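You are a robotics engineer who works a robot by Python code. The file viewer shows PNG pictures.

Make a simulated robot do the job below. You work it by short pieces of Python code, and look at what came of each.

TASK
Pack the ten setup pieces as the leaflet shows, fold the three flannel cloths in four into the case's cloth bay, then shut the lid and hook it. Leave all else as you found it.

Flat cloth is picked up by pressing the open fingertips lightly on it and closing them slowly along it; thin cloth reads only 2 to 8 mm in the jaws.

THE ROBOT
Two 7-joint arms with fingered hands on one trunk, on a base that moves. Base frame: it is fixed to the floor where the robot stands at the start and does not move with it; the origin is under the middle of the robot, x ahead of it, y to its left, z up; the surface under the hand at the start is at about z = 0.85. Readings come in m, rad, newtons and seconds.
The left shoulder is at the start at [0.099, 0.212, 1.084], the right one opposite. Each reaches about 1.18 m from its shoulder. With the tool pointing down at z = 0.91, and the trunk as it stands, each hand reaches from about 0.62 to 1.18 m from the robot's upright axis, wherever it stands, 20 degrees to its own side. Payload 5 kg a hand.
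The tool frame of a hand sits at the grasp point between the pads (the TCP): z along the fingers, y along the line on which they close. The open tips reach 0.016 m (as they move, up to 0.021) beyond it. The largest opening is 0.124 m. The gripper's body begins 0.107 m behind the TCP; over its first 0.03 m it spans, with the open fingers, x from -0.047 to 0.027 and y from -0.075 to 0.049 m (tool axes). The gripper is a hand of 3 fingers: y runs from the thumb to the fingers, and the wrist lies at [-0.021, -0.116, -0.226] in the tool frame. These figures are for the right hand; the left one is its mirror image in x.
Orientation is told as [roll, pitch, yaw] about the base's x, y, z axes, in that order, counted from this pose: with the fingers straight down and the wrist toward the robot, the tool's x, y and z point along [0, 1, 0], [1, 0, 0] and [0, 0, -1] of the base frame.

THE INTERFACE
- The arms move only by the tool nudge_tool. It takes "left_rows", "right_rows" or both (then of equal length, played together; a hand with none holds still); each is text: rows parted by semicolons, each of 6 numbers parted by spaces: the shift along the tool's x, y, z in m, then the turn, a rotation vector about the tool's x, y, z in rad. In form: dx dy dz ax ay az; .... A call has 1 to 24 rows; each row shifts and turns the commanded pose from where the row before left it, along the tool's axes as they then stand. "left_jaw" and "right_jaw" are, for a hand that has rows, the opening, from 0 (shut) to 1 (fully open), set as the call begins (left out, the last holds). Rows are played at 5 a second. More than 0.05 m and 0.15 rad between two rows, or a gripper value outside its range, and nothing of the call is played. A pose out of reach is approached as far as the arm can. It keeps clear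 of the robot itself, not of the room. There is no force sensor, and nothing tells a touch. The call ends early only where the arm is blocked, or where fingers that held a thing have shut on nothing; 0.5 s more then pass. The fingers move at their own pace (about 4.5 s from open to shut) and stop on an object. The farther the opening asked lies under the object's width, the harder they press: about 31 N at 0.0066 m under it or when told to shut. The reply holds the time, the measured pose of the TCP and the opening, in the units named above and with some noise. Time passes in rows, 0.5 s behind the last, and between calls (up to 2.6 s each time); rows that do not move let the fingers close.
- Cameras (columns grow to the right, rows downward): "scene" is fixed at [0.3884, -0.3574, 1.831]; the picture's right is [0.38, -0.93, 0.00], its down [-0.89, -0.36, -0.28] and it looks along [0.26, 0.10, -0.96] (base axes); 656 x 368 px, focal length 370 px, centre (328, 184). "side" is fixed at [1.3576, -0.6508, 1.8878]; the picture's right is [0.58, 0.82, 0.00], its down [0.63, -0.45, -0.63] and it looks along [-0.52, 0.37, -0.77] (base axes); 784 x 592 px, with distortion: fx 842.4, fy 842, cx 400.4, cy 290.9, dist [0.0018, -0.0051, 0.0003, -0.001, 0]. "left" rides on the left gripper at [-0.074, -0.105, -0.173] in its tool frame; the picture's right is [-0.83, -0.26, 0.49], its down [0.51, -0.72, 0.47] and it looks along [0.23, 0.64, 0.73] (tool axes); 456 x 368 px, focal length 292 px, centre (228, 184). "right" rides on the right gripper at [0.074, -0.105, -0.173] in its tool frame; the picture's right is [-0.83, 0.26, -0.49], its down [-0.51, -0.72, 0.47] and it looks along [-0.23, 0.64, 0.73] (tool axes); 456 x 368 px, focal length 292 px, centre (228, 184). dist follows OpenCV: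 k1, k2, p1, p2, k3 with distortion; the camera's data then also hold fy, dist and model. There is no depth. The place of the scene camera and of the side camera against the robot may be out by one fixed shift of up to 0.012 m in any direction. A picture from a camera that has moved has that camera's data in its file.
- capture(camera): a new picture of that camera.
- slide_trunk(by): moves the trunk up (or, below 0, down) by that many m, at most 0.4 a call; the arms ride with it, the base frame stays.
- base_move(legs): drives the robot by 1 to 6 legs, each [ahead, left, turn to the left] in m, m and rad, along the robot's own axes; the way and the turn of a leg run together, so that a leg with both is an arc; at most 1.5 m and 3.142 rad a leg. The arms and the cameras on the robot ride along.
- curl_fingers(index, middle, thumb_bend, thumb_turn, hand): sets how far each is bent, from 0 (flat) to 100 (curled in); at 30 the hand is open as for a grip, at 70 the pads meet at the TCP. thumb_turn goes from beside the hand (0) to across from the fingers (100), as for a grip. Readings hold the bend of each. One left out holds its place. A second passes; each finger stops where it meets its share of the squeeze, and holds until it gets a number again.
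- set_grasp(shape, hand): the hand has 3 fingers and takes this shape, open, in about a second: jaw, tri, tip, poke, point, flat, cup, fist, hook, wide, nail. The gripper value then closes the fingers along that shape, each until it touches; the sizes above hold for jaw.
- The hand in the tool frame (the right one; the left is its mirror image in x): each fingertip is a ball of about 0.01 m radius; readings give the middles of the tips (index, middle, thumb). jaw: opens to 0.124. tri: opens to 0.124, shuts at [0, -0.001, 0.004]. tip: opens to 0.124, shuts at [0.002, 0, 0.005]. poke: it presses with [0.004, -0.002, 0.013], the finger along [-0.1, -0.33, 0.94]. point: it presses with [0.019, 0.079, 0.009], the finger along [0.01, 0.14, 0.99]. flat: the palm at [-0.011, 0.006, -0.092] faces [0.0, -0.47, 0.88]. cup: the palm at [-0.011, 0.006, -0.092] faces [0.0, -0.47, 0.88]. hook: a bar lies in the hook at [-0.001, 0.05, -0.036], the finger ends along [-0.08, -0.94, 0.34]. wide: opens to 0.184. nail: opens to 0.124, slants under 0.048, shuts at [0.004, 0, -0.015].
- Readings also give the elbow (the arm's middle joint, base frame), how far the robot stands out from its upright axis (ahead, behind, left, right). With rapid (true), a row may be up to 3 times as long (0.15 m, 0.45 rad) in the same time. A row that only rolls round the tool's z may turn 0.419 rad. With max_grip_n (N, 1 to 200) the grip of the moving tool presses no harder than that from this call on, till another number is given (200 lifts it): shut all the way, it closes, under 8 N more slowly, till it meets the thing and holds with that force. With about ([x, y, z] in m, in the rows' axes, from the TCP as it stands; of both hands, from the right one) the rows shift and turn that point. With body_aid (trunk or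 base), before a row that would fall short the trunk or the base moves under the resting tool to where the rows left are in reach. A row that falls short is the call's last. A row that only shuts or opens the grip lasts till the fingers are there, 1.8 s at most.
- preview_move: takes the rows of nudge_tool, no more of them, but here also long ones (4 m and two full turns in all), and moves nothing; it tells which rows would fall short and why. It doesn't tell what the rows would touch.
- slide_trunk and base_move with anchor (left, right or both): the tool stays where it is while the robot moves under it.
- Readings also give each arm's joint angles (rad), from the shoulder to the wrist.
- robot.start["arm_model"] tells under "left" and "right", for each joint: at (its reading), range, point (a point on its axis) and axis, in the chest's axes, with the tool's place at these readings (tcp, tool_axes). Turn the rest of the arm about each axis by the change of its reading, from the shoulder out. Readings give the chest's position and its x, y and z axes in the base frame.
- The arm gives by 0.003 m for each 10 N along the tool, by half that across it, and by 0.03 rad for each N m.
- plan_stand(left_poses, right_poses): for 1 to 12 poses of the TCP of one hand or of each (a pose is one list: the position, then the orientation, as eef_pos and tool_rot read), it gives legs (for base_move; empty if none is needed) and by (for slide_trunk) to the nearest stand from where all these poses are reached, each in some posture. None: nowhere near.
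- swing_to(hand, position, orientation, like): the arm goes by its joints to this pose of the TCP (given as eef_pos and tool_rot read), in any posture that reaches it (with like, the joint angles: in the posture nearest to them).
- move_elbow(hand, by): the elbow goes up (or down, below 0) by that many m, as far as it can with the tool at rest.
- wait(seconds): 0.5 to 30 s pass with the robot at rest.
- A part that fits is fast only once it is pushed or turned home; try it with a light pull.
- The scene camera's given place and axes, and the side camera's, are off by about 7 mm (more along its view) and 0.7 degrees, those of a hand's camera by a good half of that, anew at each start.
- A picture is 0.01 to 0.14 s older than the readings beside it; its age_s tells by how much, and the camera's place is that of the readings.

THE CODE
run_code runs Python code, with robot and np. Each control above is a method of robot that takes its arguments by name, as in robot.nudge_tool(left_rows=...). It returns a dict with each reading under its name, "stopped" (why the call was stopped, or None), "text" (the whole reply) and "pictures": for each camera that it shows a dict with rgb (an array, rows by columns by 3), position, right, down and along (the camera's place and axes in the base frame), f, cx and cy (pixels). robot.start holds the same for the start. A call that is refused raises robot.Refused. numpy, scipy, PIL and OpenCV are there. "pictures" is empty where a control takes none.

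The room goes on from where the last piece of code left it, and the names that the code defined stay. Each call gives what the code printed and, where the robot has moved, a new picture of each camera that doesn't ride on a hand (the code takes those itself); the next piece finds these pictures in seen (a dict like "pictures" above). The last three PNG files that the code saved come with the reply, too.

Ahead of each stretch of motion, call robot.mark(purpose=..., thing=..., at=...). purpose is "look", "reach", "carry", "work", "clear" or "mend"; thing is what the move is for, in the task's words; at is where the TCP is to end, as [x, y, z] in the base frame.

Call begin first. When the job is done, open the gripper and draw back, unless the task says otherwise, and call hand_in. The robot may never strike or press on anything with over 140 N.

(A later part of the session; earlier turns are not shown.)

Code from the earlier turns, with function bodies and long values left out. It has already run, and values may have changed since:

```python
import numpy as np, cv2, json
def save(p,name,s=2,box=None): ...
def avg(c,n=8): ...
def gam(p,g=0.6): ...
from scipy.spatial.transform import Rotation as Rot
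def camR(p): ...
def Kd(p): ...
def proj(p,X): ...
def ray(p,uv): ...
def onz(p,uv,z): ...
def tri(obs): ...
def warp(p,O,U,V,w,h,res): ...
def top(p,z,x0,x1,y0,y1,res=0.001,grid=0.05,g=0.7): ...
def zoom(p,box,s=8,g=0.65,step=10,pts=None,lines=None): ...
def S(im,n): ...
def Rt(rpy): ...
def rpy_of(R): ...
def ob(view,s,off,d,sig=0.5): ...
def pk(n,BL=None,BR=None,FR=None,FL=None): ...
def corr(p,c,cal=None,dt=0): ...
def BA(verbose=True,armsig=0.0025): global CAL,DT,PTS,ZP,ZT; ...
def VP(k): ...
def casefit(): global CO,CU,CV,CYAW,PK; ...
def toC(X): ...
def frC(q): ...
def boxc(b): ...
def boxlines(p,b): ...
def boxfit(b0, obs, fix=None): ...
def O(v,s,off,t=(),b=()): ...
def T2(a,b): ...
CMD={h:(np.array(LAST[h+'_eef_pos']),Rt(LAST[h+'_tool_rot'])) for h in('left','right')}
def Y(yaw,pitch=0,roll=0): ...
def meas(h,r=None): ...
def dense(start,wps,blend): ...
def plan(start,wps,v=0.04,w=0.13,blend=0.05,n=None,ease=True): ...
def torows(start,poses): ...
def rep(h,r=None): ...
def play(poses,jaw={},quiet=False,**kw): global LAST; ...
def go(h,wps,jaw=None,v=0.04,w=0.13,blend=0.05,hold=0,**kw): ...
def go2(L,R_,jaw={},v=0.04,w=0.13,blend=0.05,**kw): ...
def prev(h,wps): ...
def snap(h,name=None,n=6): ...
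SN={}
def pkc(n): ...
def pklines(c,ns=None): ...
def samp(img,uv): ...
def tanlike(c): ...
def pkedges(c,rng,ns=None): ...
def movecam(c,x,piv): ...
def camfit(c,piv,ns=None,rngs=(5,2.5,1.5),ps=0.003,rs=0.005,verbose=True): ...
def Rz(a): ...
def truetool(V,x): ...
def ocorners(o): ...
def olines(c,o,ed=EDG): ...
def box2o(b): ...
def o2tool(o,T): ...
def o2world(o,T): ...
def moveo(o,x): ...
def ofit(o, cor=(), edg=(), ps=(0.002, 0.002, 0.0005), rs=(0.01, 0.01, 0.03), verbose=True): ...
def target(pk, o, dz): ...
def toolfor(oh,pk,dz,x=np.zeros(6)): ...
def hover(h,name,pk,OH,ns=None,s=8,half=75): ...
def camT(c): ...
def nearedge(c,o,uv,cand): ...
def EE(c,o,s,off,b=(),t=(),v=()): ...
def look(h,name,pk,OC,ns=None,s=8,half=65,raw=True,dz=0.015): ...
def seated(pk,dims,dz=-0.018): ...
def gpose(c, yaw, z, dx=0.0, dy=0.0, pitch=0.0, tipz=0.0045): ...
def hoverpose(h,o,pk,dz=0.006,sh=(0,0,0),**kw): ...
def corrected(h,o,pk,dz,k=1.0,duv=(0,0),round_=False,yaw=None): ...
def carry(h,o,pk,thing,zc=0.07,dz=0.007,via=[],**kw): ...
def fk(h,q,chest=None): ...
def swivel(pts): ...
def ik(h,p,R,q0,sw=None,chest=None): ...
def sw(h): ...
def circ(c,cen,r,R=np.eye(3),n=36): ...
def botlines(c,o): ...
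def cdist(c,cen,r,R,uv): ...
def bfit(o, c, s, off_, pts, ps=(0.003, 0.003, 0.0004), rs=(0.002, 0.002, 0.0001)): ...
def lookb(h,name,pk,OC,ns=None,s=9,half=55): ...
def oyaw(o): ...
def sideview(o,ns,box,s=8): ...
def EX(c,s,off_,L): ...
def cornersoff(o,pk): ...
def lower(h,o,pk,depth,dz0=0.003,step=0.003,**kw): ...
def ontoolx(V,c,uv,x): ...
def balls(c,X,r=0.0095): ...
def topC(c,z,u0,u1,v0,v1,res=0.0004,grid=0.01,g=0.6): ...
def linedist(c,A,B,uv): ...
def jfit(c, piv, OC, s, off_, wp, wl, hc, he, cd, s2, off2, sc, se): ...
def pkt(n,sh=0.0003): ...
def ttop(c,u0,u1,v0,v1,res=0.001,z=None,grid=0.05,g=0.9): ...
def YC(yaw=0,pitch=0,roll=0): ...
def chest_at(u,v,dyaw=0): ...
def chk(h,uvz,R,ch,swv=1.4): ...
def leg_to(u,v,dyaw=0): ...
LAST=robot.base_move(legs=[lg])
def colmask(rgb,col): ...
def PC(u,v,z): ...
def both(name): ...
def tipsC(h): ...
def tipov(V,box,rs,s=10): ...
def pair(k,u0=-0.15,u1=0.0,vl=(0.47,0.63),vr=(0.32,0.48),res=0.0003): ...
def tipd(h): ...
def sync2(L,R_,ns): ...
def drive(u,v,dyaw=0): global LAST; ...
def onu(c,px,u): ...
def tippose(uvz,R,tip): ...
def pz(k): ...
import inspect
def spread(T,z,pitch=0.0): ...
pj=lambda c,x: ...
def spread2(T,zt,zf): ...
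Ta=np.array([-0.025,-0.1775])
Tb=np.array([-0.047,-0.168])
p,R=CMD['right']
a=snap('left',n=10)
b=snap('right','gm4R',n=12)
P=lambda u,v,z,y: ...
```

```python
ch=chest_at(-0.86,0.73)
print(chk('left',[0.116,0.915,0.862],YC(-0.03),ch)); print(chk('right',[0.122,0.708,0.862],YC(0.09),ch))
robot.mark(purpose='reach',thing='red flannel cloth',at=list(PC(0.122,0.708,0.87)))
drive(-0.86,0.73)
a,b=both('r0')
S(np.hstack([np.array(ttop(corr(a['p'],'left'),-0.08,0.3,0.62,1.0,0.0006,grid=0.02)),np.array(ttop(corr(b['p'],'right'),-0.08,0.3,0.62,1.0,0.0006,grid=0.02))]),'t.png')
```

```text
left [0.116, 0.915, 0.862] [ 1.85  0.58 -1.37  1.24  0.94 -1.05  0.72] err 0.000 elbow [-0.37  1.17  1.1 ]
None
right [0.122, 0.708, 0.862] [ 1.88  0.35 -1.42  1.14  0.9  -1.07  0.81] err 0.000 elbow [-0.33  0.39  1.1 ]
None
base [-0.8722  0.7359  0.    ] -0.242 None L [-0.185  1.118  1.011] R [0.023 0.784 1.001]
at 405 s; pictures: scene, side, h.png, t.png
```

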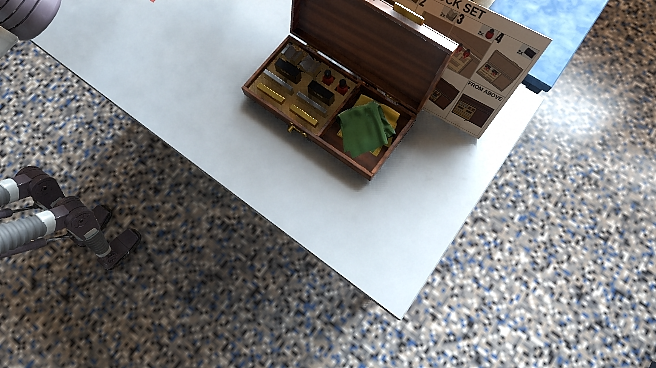

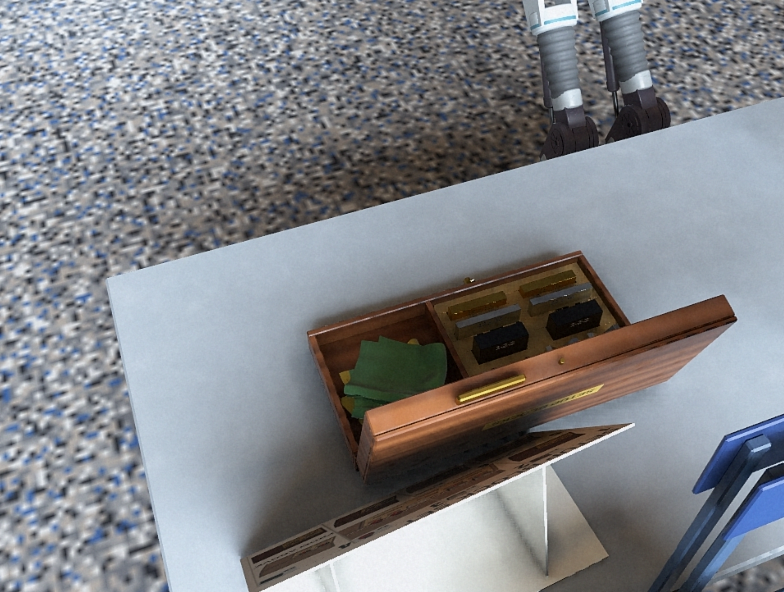

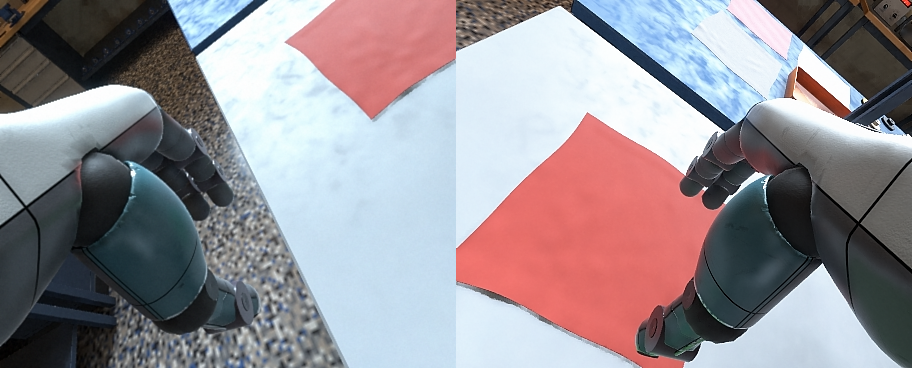

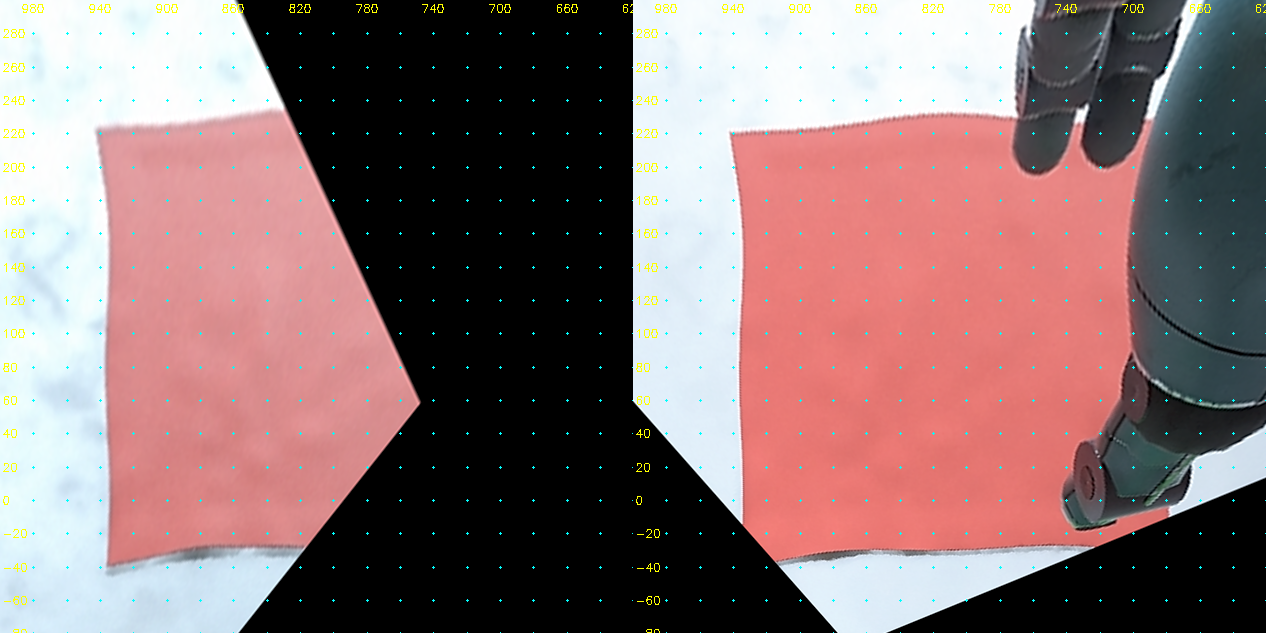

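```python
RL=np.array([0.113,0.910]); RR=np.array([0.1205,0.705]); yl,yr=-0.03,0.09
robot.mark(purpose='reach',thing='red flannel cloth',at=list(PC(*RR,0.861)))
L=[(PC(RL[0]-0.01,RL[1]+0.01,0.93),YC(yl,0.005)),(PC(*RL,0.870),YC(yl,0.005))]
Rr=[(PC(RR[0]-0.005,RR[1]-0.002,0.93),YC(yr,0.0)),(PC(*RR,0.869),YC(yr,0.0))]
go2(L,Rr,{'left':0.062,'right':0.062},v=0.035,blend=0.04,max_grip_n=8)
a,b=both('r1')
print(tipsC('left'),tipsC('right'))
S(np.hstack([np.array(ttop(corr(a['p'],'left'),0.0,0.27,0.66,0.98,0.0006,grid=0.02)),np.array(ttop(corr(b['p'],'right'),0.0,0.27,0.64,0.96,0.0006,grid=0.02))]),'t.png')
```

```text
left pos [1.1796 0.709  0.8702] rpy [0.002, 0.002, -0.276] err mm [-0.   0.5  0.2] rot err [ 0.001 -0.003  0.003] gap 0.0606 tips [[-0.0087, 0.0406, 0.0055], [0.0151, 0.0409, 0.0052], [0.0002, -0.0426, 0.0042]] q [1.773, 0.529, -1.206, 1.225, 0.857, -1.129, 0.667] elb [0.764, 1.0758, 1.0711]
right pos [1.1358 0.5082 0.8696] rpy [-0.002, 0.001, -0.157] err mm [-0.5  0.2  0.6] rot err [-0.002  0.001  0.002] gap 0.0621 tips [[0.0082, 0.0412, 0.0054], [-0.0155, 0.041, 0.0049], [-0.0001, -0.0423, 0.0042]] q [2.203, 0.321, -2.018, 1.141, 1.29, -0.792, 0.974] elb [0.6352, 0.3291, 1.2291]
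[[0.15317891 0.90067375 0.86460142]
 [0.15411401 0.92445662 0.86494842]
 [0.0702485  0.91178608 0.86608562]] [[0.16020406 0.71699574 0.86414241]
 [0.16219062 0.69337935 0.86469001]
 [0.0778261  0.70103452 0.86544251]]
at 408 s; pictures: scene, side, h.png, t.png
```

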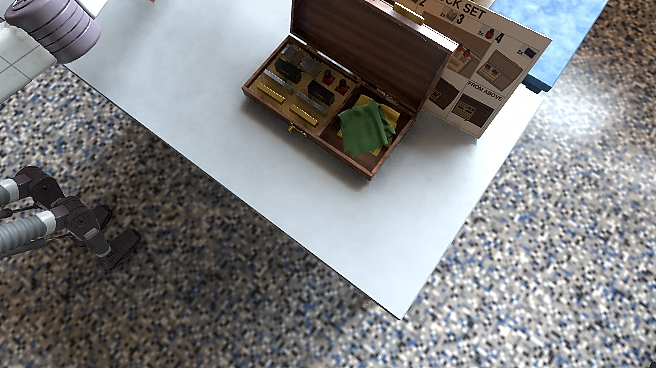

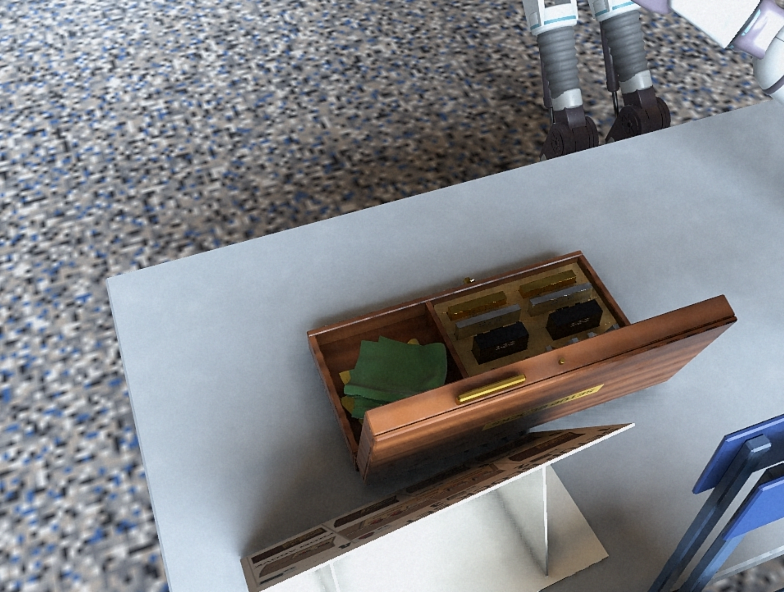

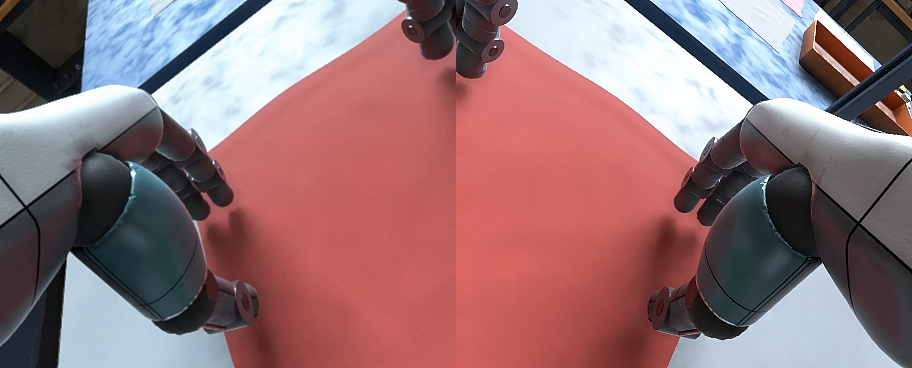

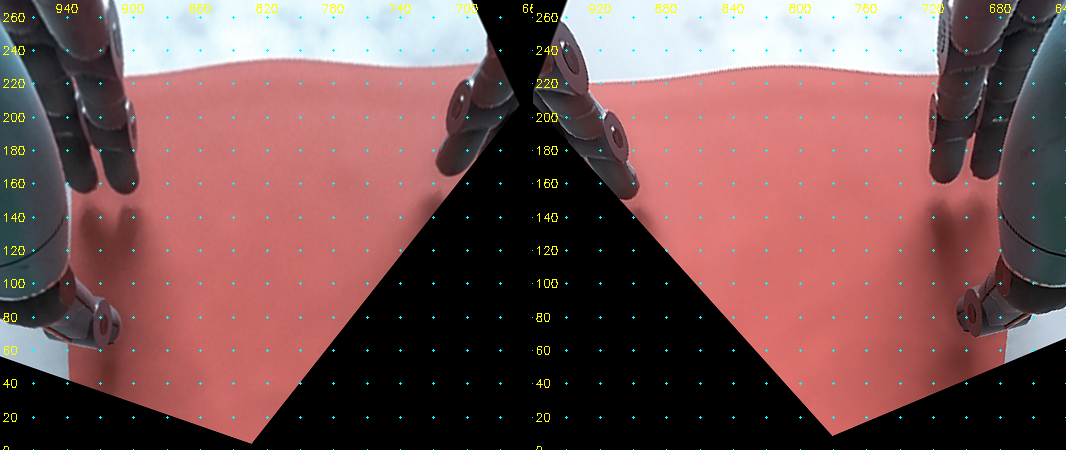

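```python
play(sync2([(PC(*RL,0.8622),YC(yl,0.005))],[(PC(*RR,0.8608),YC(yr,0.0))],[2]))
print(tipsC('left'),tipsC('right'))
```

```text
left pos [1.1798 0.709  0.8644] rpy [0.001, -0.003, -0.276] err mm [0.2 0.5 2.2] rot err [-0.001 -0.008  0.003] gap 0.0606 tips [[-0.0087, 0.0406, 0.0055], [0.0151, 0.0409, 0.0052], [0.0002, -0.0426, 0.0042]] q [1.766, 0.527, -1.206, 1.223, 0.848, -1.119, 0.668] elb [0.7629, 1.0761, 1.0668]
right pos [1.1366 0.5084 0.8623] rpy [-0.002, 0.001, -0.157] err mm [0.3 0.4 1.5] rot err [-0.002  0.001  0.002] gap 0.0621 tips [[0.0082, 0.0412, 0.0054], [-0.0155, 0.041, 0.0049], [-0.0001, -0.0423, 0.0042]] q [2.192, 0.318, -2.016, 1.133, 1.283, -0.785, 0.974] elb [0.636, 0.3299, 1.2229]
[[0.15340003 0.90071685 0.85901313]
 [0.15433347 0.92450011 0.85933783]
 [0.0704633  0.91183067 0.86007242]] [[0.16092997 0.71738696 0.85684241]
 [0.16291653 0.69377058 0.85739001]
 [0.07855201 0.70142574 0.85814251]]
at 409 s; pictures: scene, side
```

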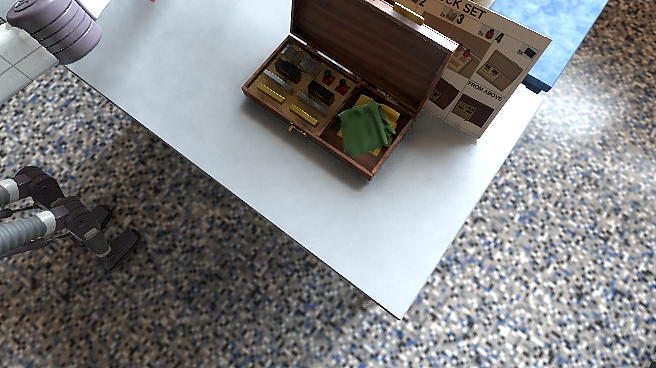

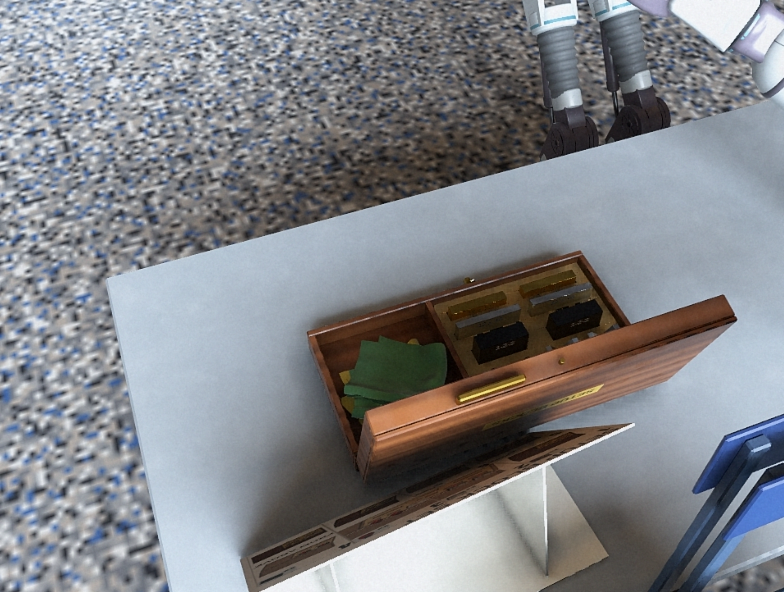

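```python
robot.mark(purpose='work',thing='red flannel cloth',at=list(PC(*RR,0.883)))
play(sync2([(PC(*RL,0.8620),YC(yl,0.005))],[(PC(*RR,0.8598),YC(yr,0.0))],[1]),quiet=True)
play(sync2([(PC(*RL,0.8620),YC(yl,0.017))],[(PC(*RR,0.8598),YC(yr,0.008))],[12]),{'left':0,'right':0},max_grip_n=8)
print(tipd('left'),tipd('right'))
a,b=both('r2'); im0=np.hstack([a['p']['rgb'],b['p']['rgb']])
S(im0,'h0.png')
```

```text
left pos [1.1788 0.7082 0.8648] rpy [0.002, 0.016, -0.281] err mm [-0.8 -0.3  2.8] rot err [ 0.002 -0.002 -0.002] gap 0.0 tips [[-0.0078, 0.007, 0.0062], [0.0169, 0.0055, 0.0049], [0.001, -0.0112, 0.0051]] q [1.77, 0.52, -1.203, 1.208, 0.867, -1.129, 0.649] elb [0.765, 1.0721, 1.069]
right pos [1.1362 0.5091 0.863 ] rpy [0.0, 0.003, -0.157] err mm [-0.1  1.1  3.2] rot err [-0.001 -0.005  0.002] gap 0.0 tips [[0.0094, 0.0035, 0.0051], [-0.0162, 0.0022, 0.0044], [-0.0006, -0.0153, 0.0049]] q [2.192, 0.318, -2.014, 1.133, 1.286, -0.787, 0.972] elb [0.636, 0.3299, 1.2229]
[0.0202 0.0231] [0.0213 0.0234]
at 412 s; pictures: scene, side, h.png, h0.png
```

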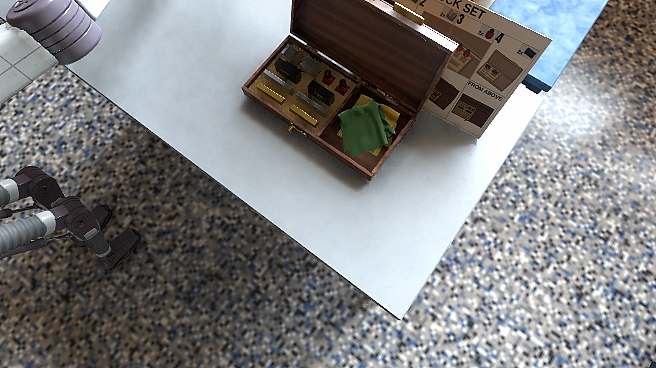

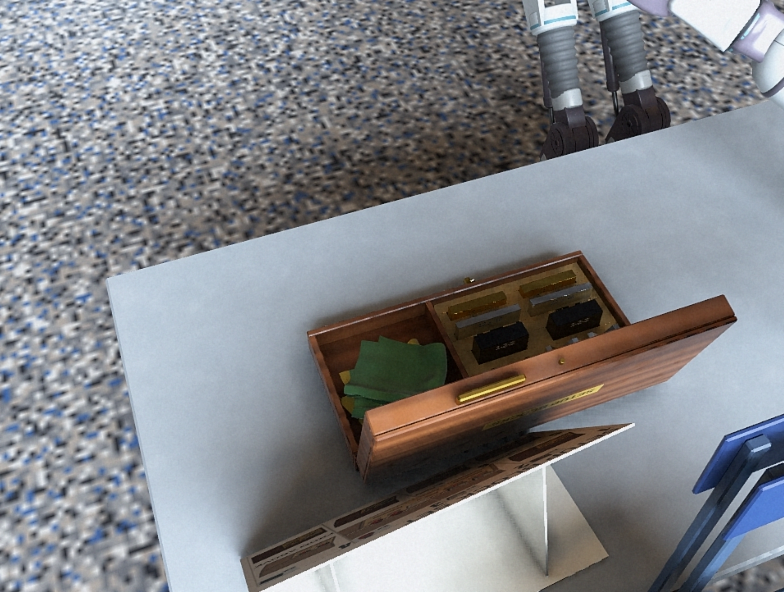

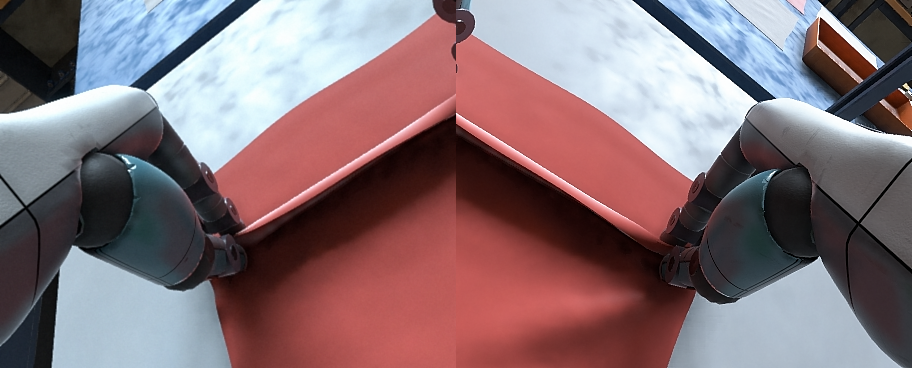

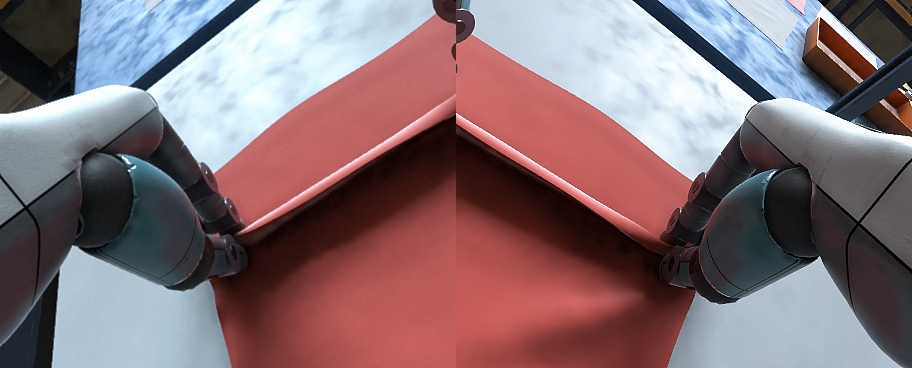

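```python
S(np.hstack([np.array(ttop(corr(a['p'],'left'),0.0,0.27,0.66,0.98,0.0005,grid=0.02,g=0.6)),np.array(ttop(corr(b['p'],'right'),0.0,0.27,0.64,0.96,0.0005,grid=0.02,g=0.6))]),'t.png')
a=snap('left',n=12); b=snap('right',n=12)
S(np.hstack([zoom(a['p'],(170,160,330,320),5,0.45,0),zoom(b['p'],(120,160,280,320),5,0.45,0)]),'z1.png')
print(tipsC('left'),tipsC('right'))
```

```text
[[0.11890792 0.90146699 0.85847321]
 [0.11821233 0.92619876 0.85984644]
 [0.10101577 0.91083591 0.85988186]] [[0.12270873 0.71569524 0.85788952]
 [0.12377681 0.69008462 0.85859342]
 [0.10491155 0.70400445 0.85814592]]
at 412 s; pictures: t.png, z1.png
```

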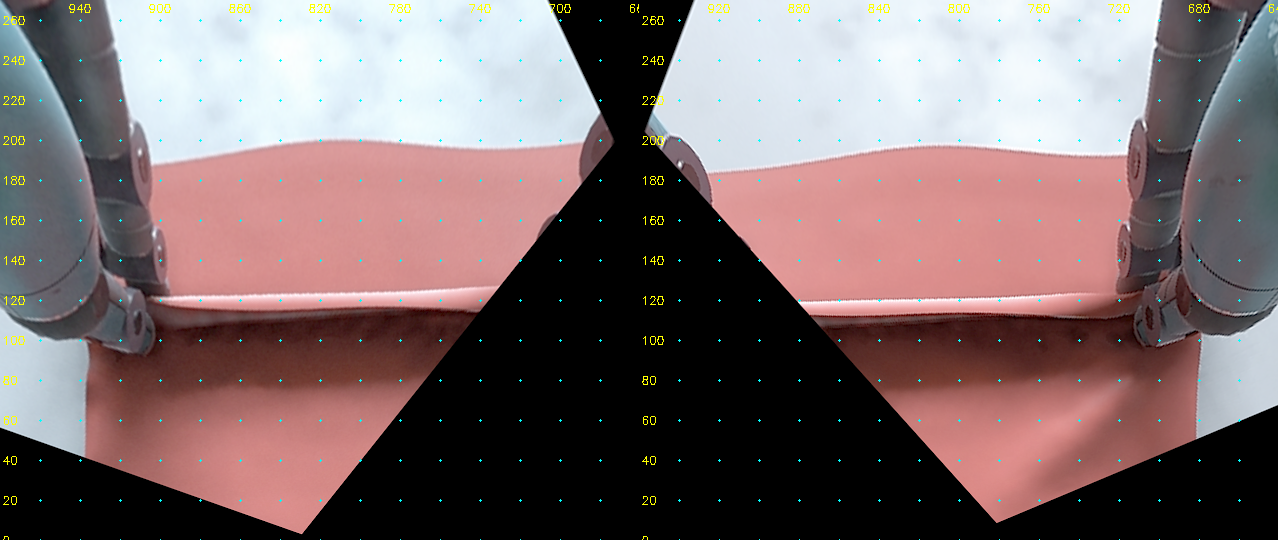

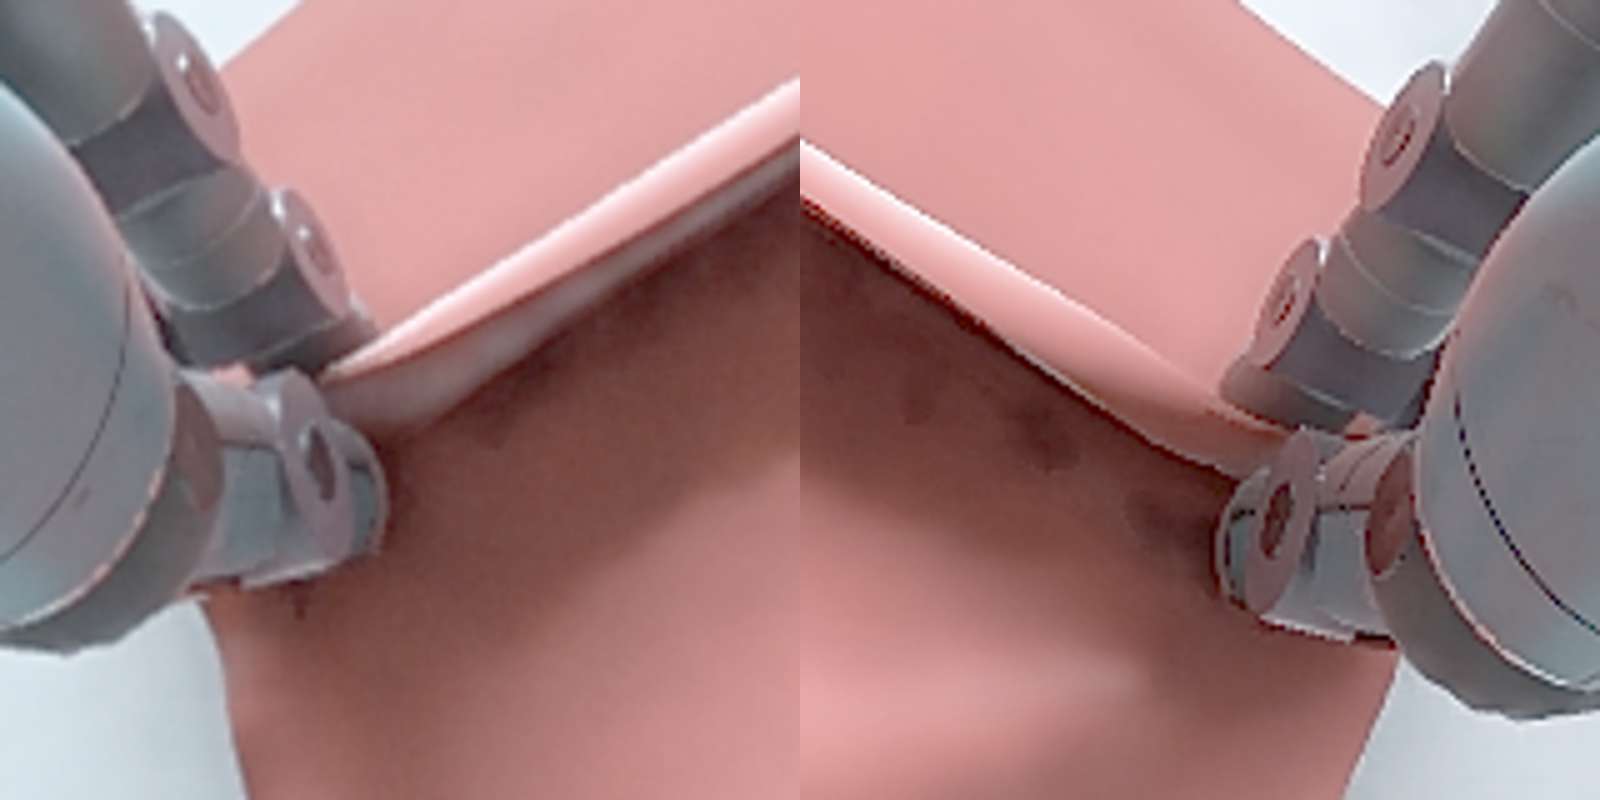

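```python
robot.mark(purpose='carry',thing='red flannel cloth',at=list(PC(*RR,0.93)))
play(sync2([(PC(*RL,0.883),YC(yl,0.017))],[(PC(*RR,0.882),YC(yr,0.008))],[4]))
print(tipd('left'),tipd('right'))
a,b=both('r3')
S(np.hstack([np.array(ttop(corr(a['p'],'left'),0.0,0.27,0.66,0.98,0.0005,grid=0.02,g=0.6)),np.array(ttop(corr(b['p'],'right'),0.0,0.27,0.64,0.96,0.0005,grid=0.02,g=0.6))]),'t.png')
```

```text
left pos [1.1788 0.7084 0.8829] rpy [0.002, 0.017, -0.281] err mm [-0.8 -0.1 -0.1] rot err [ 0.002 -0.001 -0.002] gap 0.0 tips [[-0.0075, 0.0064, 0.0057], [0.0151, 0.0059, 0.0056], [0.0002, -0.0118, 0.0049]] q [1.785, 0.524, -1.192, 1.22, 0.874, -1.157, 0.646] elb [0.7659, 1.073, 1.0761]
right pos [1.1367 0.5085 0.8818] rpy [-0.002, 0.001, -0.157] err mm [ 0.4  0.5 -0.2] rot err [-0.003 -0.007  0.002] gap 0.0 tips [[0.0075, 0.0029, 0.0048], [-0.0163, 0.0024, 0.0033], [-0.0006, -0.0153, 0.0049]] q [2.21, 0.326, -1.997, 1.145, 1.295, -0.812, 0.96] elb [0.6338, 0.327, 1.2319]
[0.0198 0.0231] [0.0199 0.0237]
at 414 s; pictures: scene, side, h.png, t.png
```

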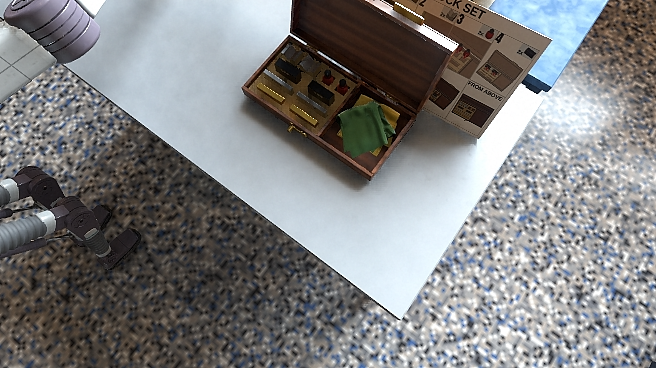

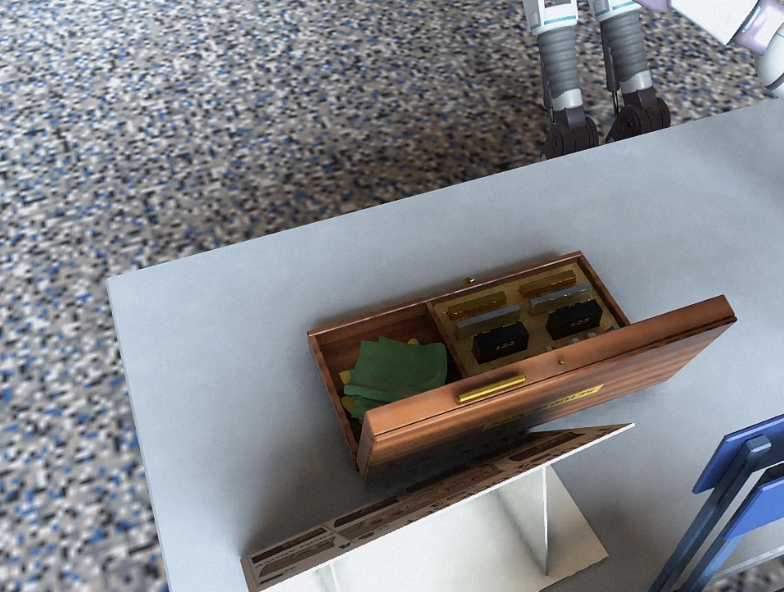

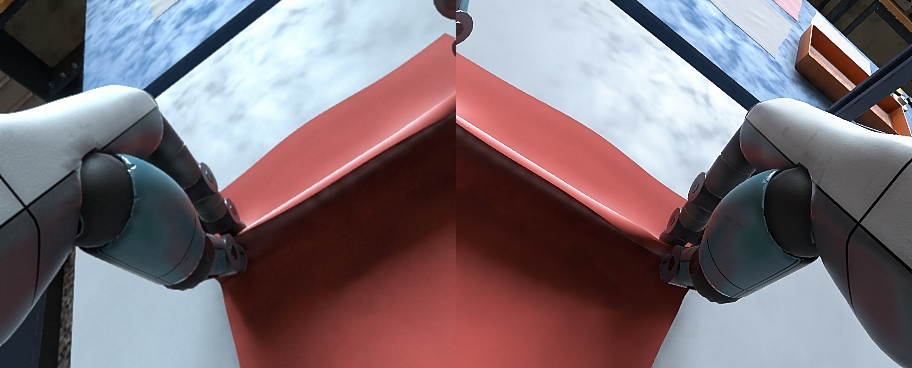

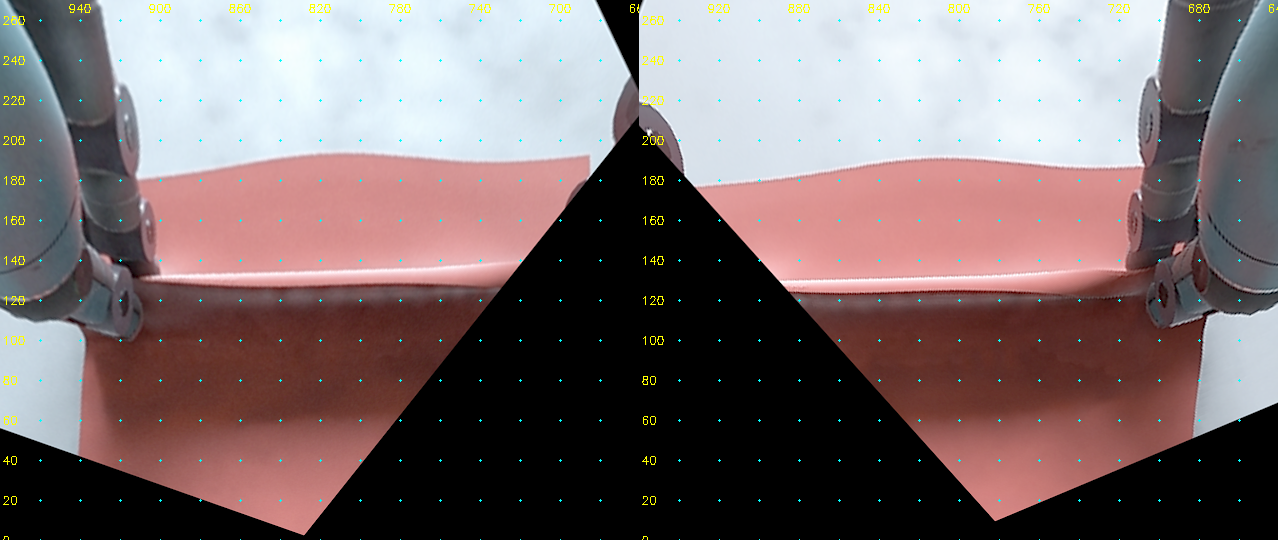

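```python
SEP=float(np.linalg.norm(RL-RR)); print(SEP)
def two(u,vc,z,pitch=0.0,sep=None,du=0.0,dz=0.0):
    s=SEP if sep is None else sep
    return (PC(u+du/2,vc+s/2,z+0.0008+dz/2),YC(-0.06,pitch+0.009)),(PC(u-du/2,vc-s/2,z-dz/2),YC(0.06,pitch))
robot.mark(purpose='carry',thing='red flannel cloth',at=list(two(0.0,0.607,1.07)[1][0]))
l1=(PC(*RL,0.995),YC(yl,0.017)); r1=(PC(*RR,0.994),YC(yr,0.008))
l2,r2=two(0.01,0.607,1.07)
ps={'left':plan(CMD['left'],[l1,l2],blend=0.04,n=17),'right':plan(CMD['right'],[r1,r2],blend=0.04,n=17)}
d=[np.linalg.norm(x[0]-y[0]) for x,y in zip(ps['left'],ps['right'])]; print(np.round(d,4))
# keep the spacing exactly
ps['left']=[(y[0]+(x[0]-y[0])*np.array([1,1,0])/np.linalg.norm((x[0]-y[0])[:2])*SEP+[0,0,0.0008],x[1]) for x,y in zip(ps['left'],ps['right'])]
play(ps)
print(tipd('left'),tipd('right'))
a,b=both('r4')
```

```text
0.20513714924410945
[0.2051 0.2051 0.2051 0.2052 0.2054 0.2057 0.2059 0.2058 0.2057 0.2056
 0.2055 0.2055 0.2054 0.2053 0.2052 0.2052 0.2051]
left pos [1.03   0.5395 1.0705] rpy [0.002, 0.011, -0.305] err mm [-0.4 -0.2 -0.3] rot err [0.003 0.001 0.004] gap 0.0 tips [[-0.0075, 0.0064, 0.0057], [0.0151, 0.0059, 0.0056], [0.0002, -0.0118, 0.0049]] q [1.99, 0.36, -1.19, 1.489, 0.902, -1.538, 0.939] elb [0.7922, 0.9921, 1.159]
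right pos [0.9804 0.3417 1.0698] rpy [0.002, -0.002, -0.185] err mm [ 0.6  0.8 -0.2] rot err [ 0.002 -0.002  0.004] gap 0.0 tips [[0.0075, 0.0029, 0.0048], [-0.0163, 0.0024, 0.0033], [-0.0007, -0.0143, 0.0048]] q [2.525, 0.806, -1.981, 1.609, 1.393, -0.988, 0.84] elb [0.457, 0.1651, 1.33]
[0.0198 0.0231] [0.0191 0.0229]
at 419 s; pictures: scene, side, h.png
```

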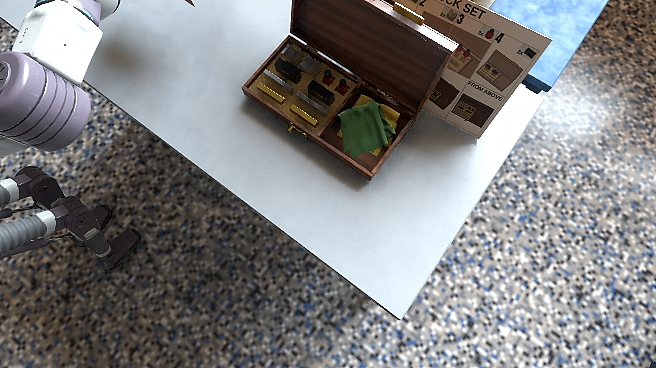

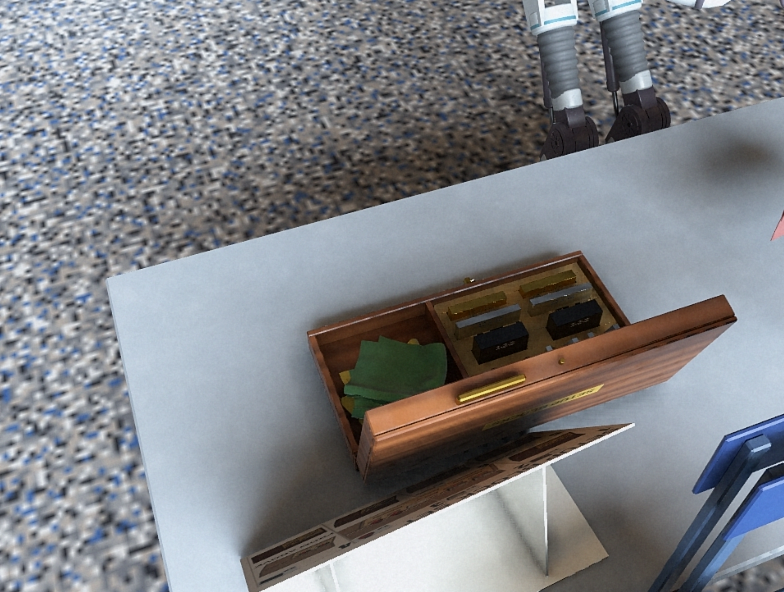

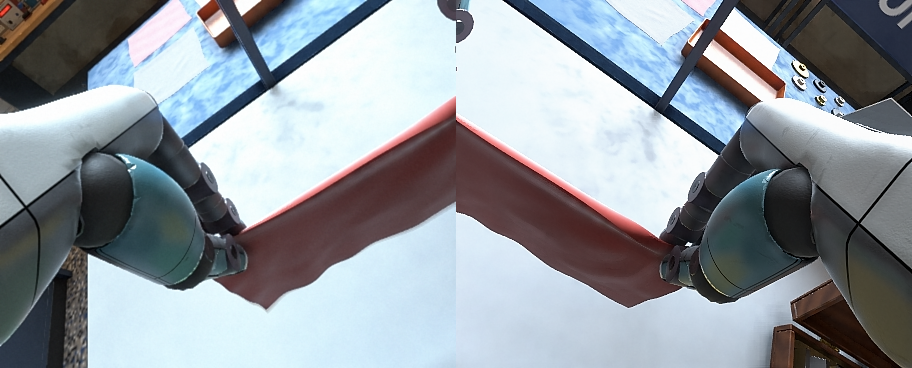

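```python
robot.mark(purpose='carry',thing='red flannel cloth',at=list(PC(0.0,-0.48,1.07)))
drive(-0.885,-0.25)
print(tipd('left'),tipd('right'))
a,b=both('r5'); sd=avg('side',8); sc=avg('scene',8); SN['r5S']=dict(p=sd); SN['r5C']=dict(p=sc)
S(zoom(sd,(100,200,380,460),4,0.6,20),'z2.png')
S(zoom(sc,(340,100,540,300),5,0.6,20),'z3.png')
```

```text
base [-0.875  -0.2615  0.    ] -0.237 None L [ 0.004 -0.286  1.071] R [ 0.004 -0.49   1.07 ]
[0.0198 0.0231] [0.0191 0.0229]
at 428 s; pictures: scene, side, h.png, z2.png, z3.png
```

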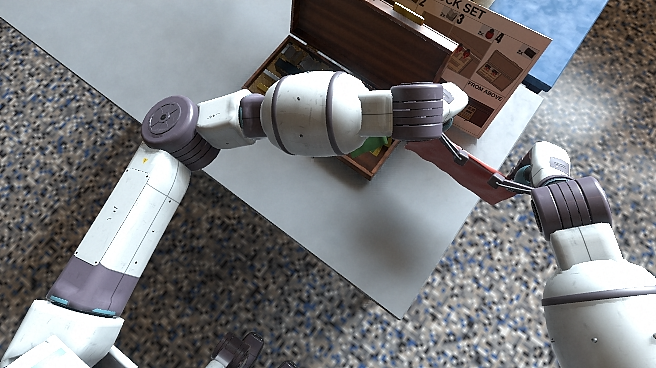

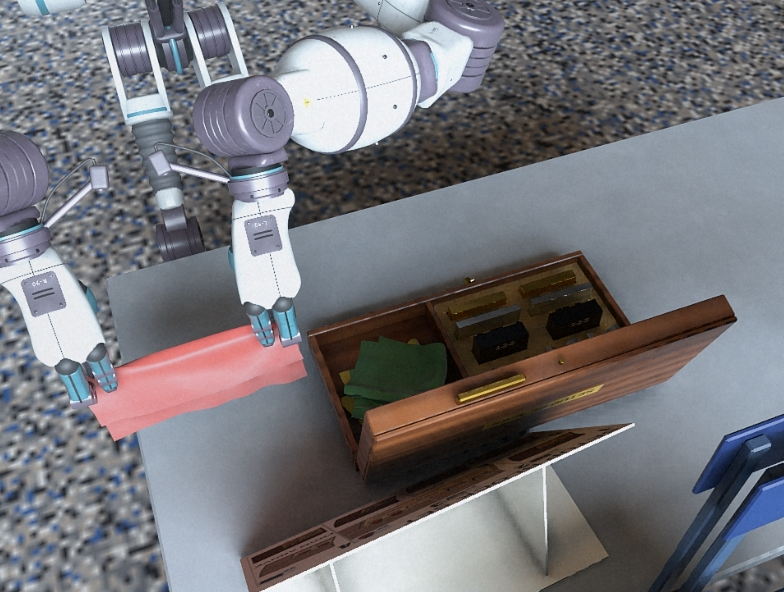

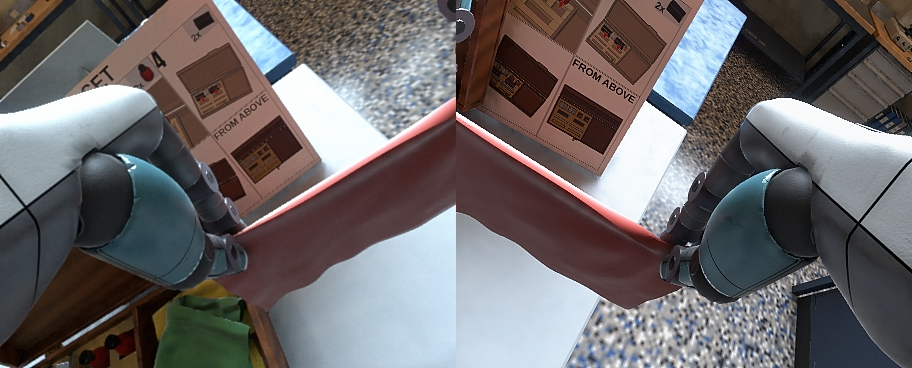

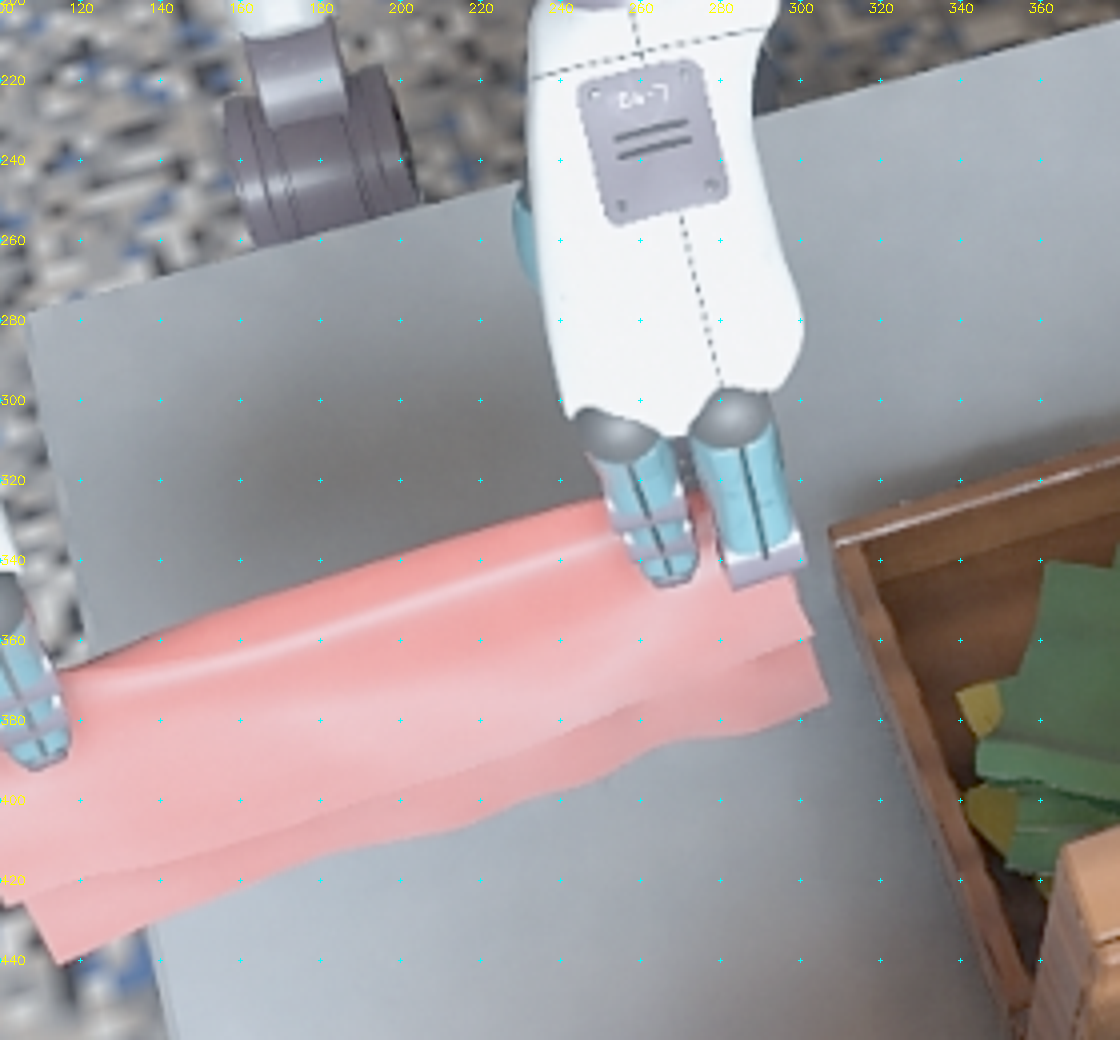

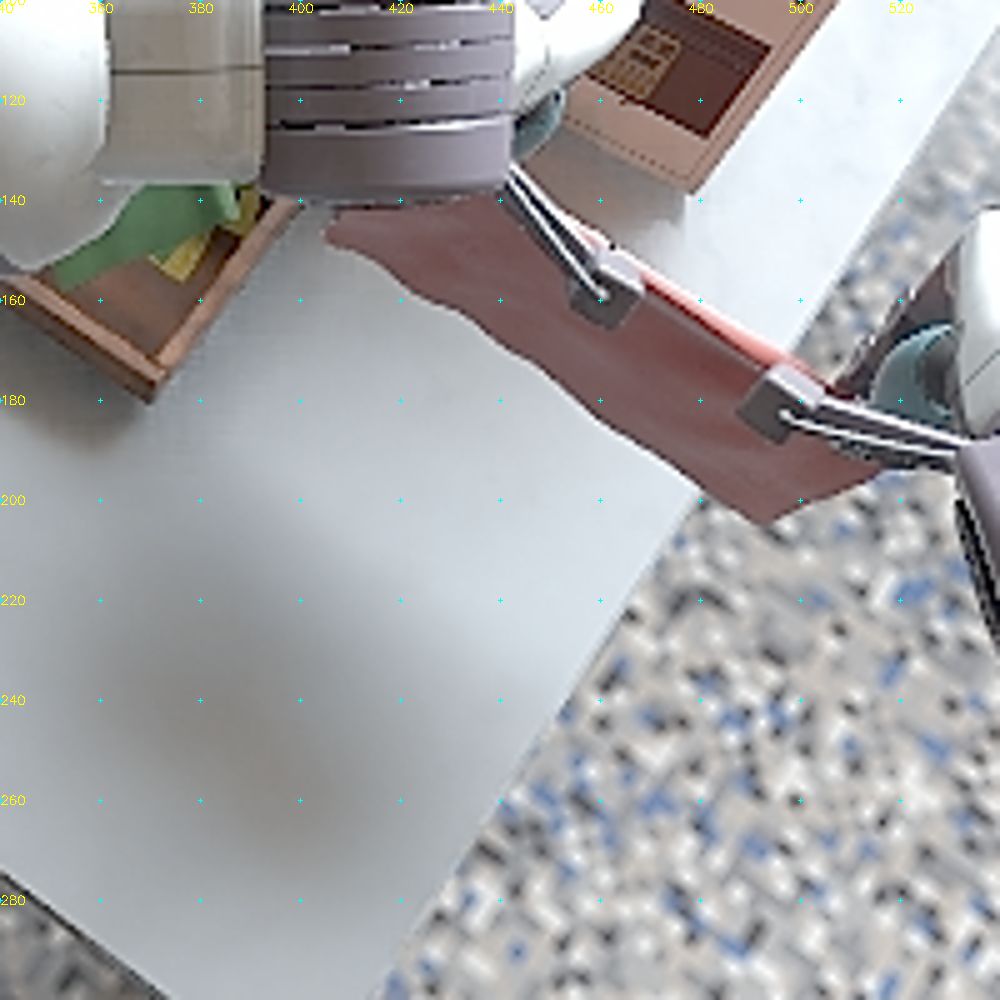

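```python
cS=corr(sd,'side'); cC=corr(sc,'scene'); cL=corr(a['p'],'left'); cR=corr(b['p'],'right')
for k,o in {'longL':[(cS,(307,375.5)),(cC,(405,147.5)),(cL,(268,311))],'longR':[(cS,(114.5,441)),(cC,(493,205)),(cR,(172,308))]}.items():
    X,r=tri(o); print(k,toC(X).round(4),np.round(r,1).tolist())
for k,px in {'shortL':(303.5,359),'shortR':(101,426),'shortM':(200,392),'longM':(200,410),'crest':(190,344)}.items():
    print(k,[toC(onu(cS,px,u)).round(4) for u in (-0.01,0.0,0.01,0.02)])
print(tipsC('left'),tipsC('right'))
print(toC(LAST['left_elbow']),LAST['left_joint angles'],LAST['right_joint angles'])
```

```text
longL [-0.0094 -0.2522  0.9335] [[-0.3, -0.2], [-0.5, 0.3], [-0.4, -1.7]]
longR [-0.0053 -0.5092  0.9264] [[-0.1, -0.1], [-0.9, 0.0], [1.9, -0.4]]
shortL [array([-0.8026, -0.3155,  0.9716]), array([-0.7925, -0.3146,  0.9861]), array([-0.7823, -0.3138,  1.0006]), array([-0.7722, -0.313 ,  1.0151])]
shortR [array([-0.7377, -0.5704,  0.9607]), array([-0.7286, -0.5655,  0.9754]), array([-0.7195, -0.5606,  0.99  ]), array([-0.7104, -0.5557,  1.0047])]
shortM [array([-0.7687, -0.4484,  0.9686]), array([-0.7592, -0.4454,  0.9831]), array([-0.7496, -0.4425,  0.9977]), array([-0.74  , -0.4395,  1.0122])]
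longM [array([-0.7669, -0.4554,  0.9289]), array([-0.7574, -0.4524,  0.9441]), array([-0.7478, -0.4493,  0.9593]), array([-0.7383, -0.4463,  0.9745])]
crest [array([-0.7704, -0.4418,  1.0702]), array([-0.7608, -0.439 ,  1.0831]), array([-0.7512, -0.4361,  1.096 ]), array([-0.7416, -0.4333,  1.109 ])]
[[ 0.00976285 -0.29398139  1.0650213 ]
 [ 0.01049985 -0.27138815  1.06517149]
 [-0.00798029 -0.28530061  1.06601865]] [[ 0.00682404 -0.48254587  1.06481501]
 [ 0.0078554  -0.50633172  1.06626741]
 [-0.00981319 -0.49183471  1.06479861]]
[-0.3390665   0.09356952  1.1589    ] [1.99, 0.36, -1.19, 1.489, 0.902, -1.538, 0.939] [2.525, 0.805, -1.981, 1.609, 1.393, -0.99, 0.84]
at 428 s; pictures: none, as the robot has not moved
```

```python
VC=-0.379
def play2(wps,n=None,v=0.025,blend=0.02,**kw):
    Ls=[two(*w)[0] for w in wps]; Rs=[two(*w)[1] for w in wps]
    n=n or len(plan(CMD['right'],Rs,v,0.1,blend))
    return play({'left':plan(CMD['left'],Ls,v,0.1,blend,n),'right':plan(CMD['right'],Rs,v,0.1,blend,n)},**kw)
robot.mark(purpose='work',thing='red flannel cloth',at=list(two(-0.025,VC,0.878)[1][0]))
play2([(0.06,VC,1.0)],v=0.018,quiet=True)
play2([(0.055,VC,0.987),(0.017,VC,0.962)],v=0.012,blend=0.01)
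print(tipd('left'),tipd('right'))
a,b=both('r6'); sd=avg('side',6)
S(zoom(sd,(120,280,380,500),4,0.6,20),'z2.png')
```

```text
left pos [ 0.794  -0.4167  0.9616] rpy [0.0, 0.009, -0.313] err mm [ 0.1  0.8 -1.2] rot err [ 0.     0.    -0.004] gap 0.0 tips [[-0.0075, 0.0064, 0.0057], [0.0151, 0.0059, 0.0056], [0.0002, -0.0118, 0.0049]] q [1.868, 0.386, -1.243, 1.482, 0.813, -1.408, 0.948] elb [0.5321, 0.0429, 1.1029]
right pos [ 0.7435 -0.6151  0.9614] rpy [0.002, -0.002, -0.185] err mm [ 0.3  1.2 -0.6] rot err [ 0.002 -0.002  0.004] gap 0.0 tips [[0.0075, 0.0029, 0.0048], [-0.0163, 0.0024, 0.0033], [-0.0007, -0.0143, 0.0048]] q [2.398, 0.773, -2.032, 1.595, 1.257, -0.867, 0.946] elb [0.233, -0.7931, 1.2881]
[0.0198 0.0231] [0.0191 0.0229]
at 433 s; pictures: scene, side, h.png, z2.png
```

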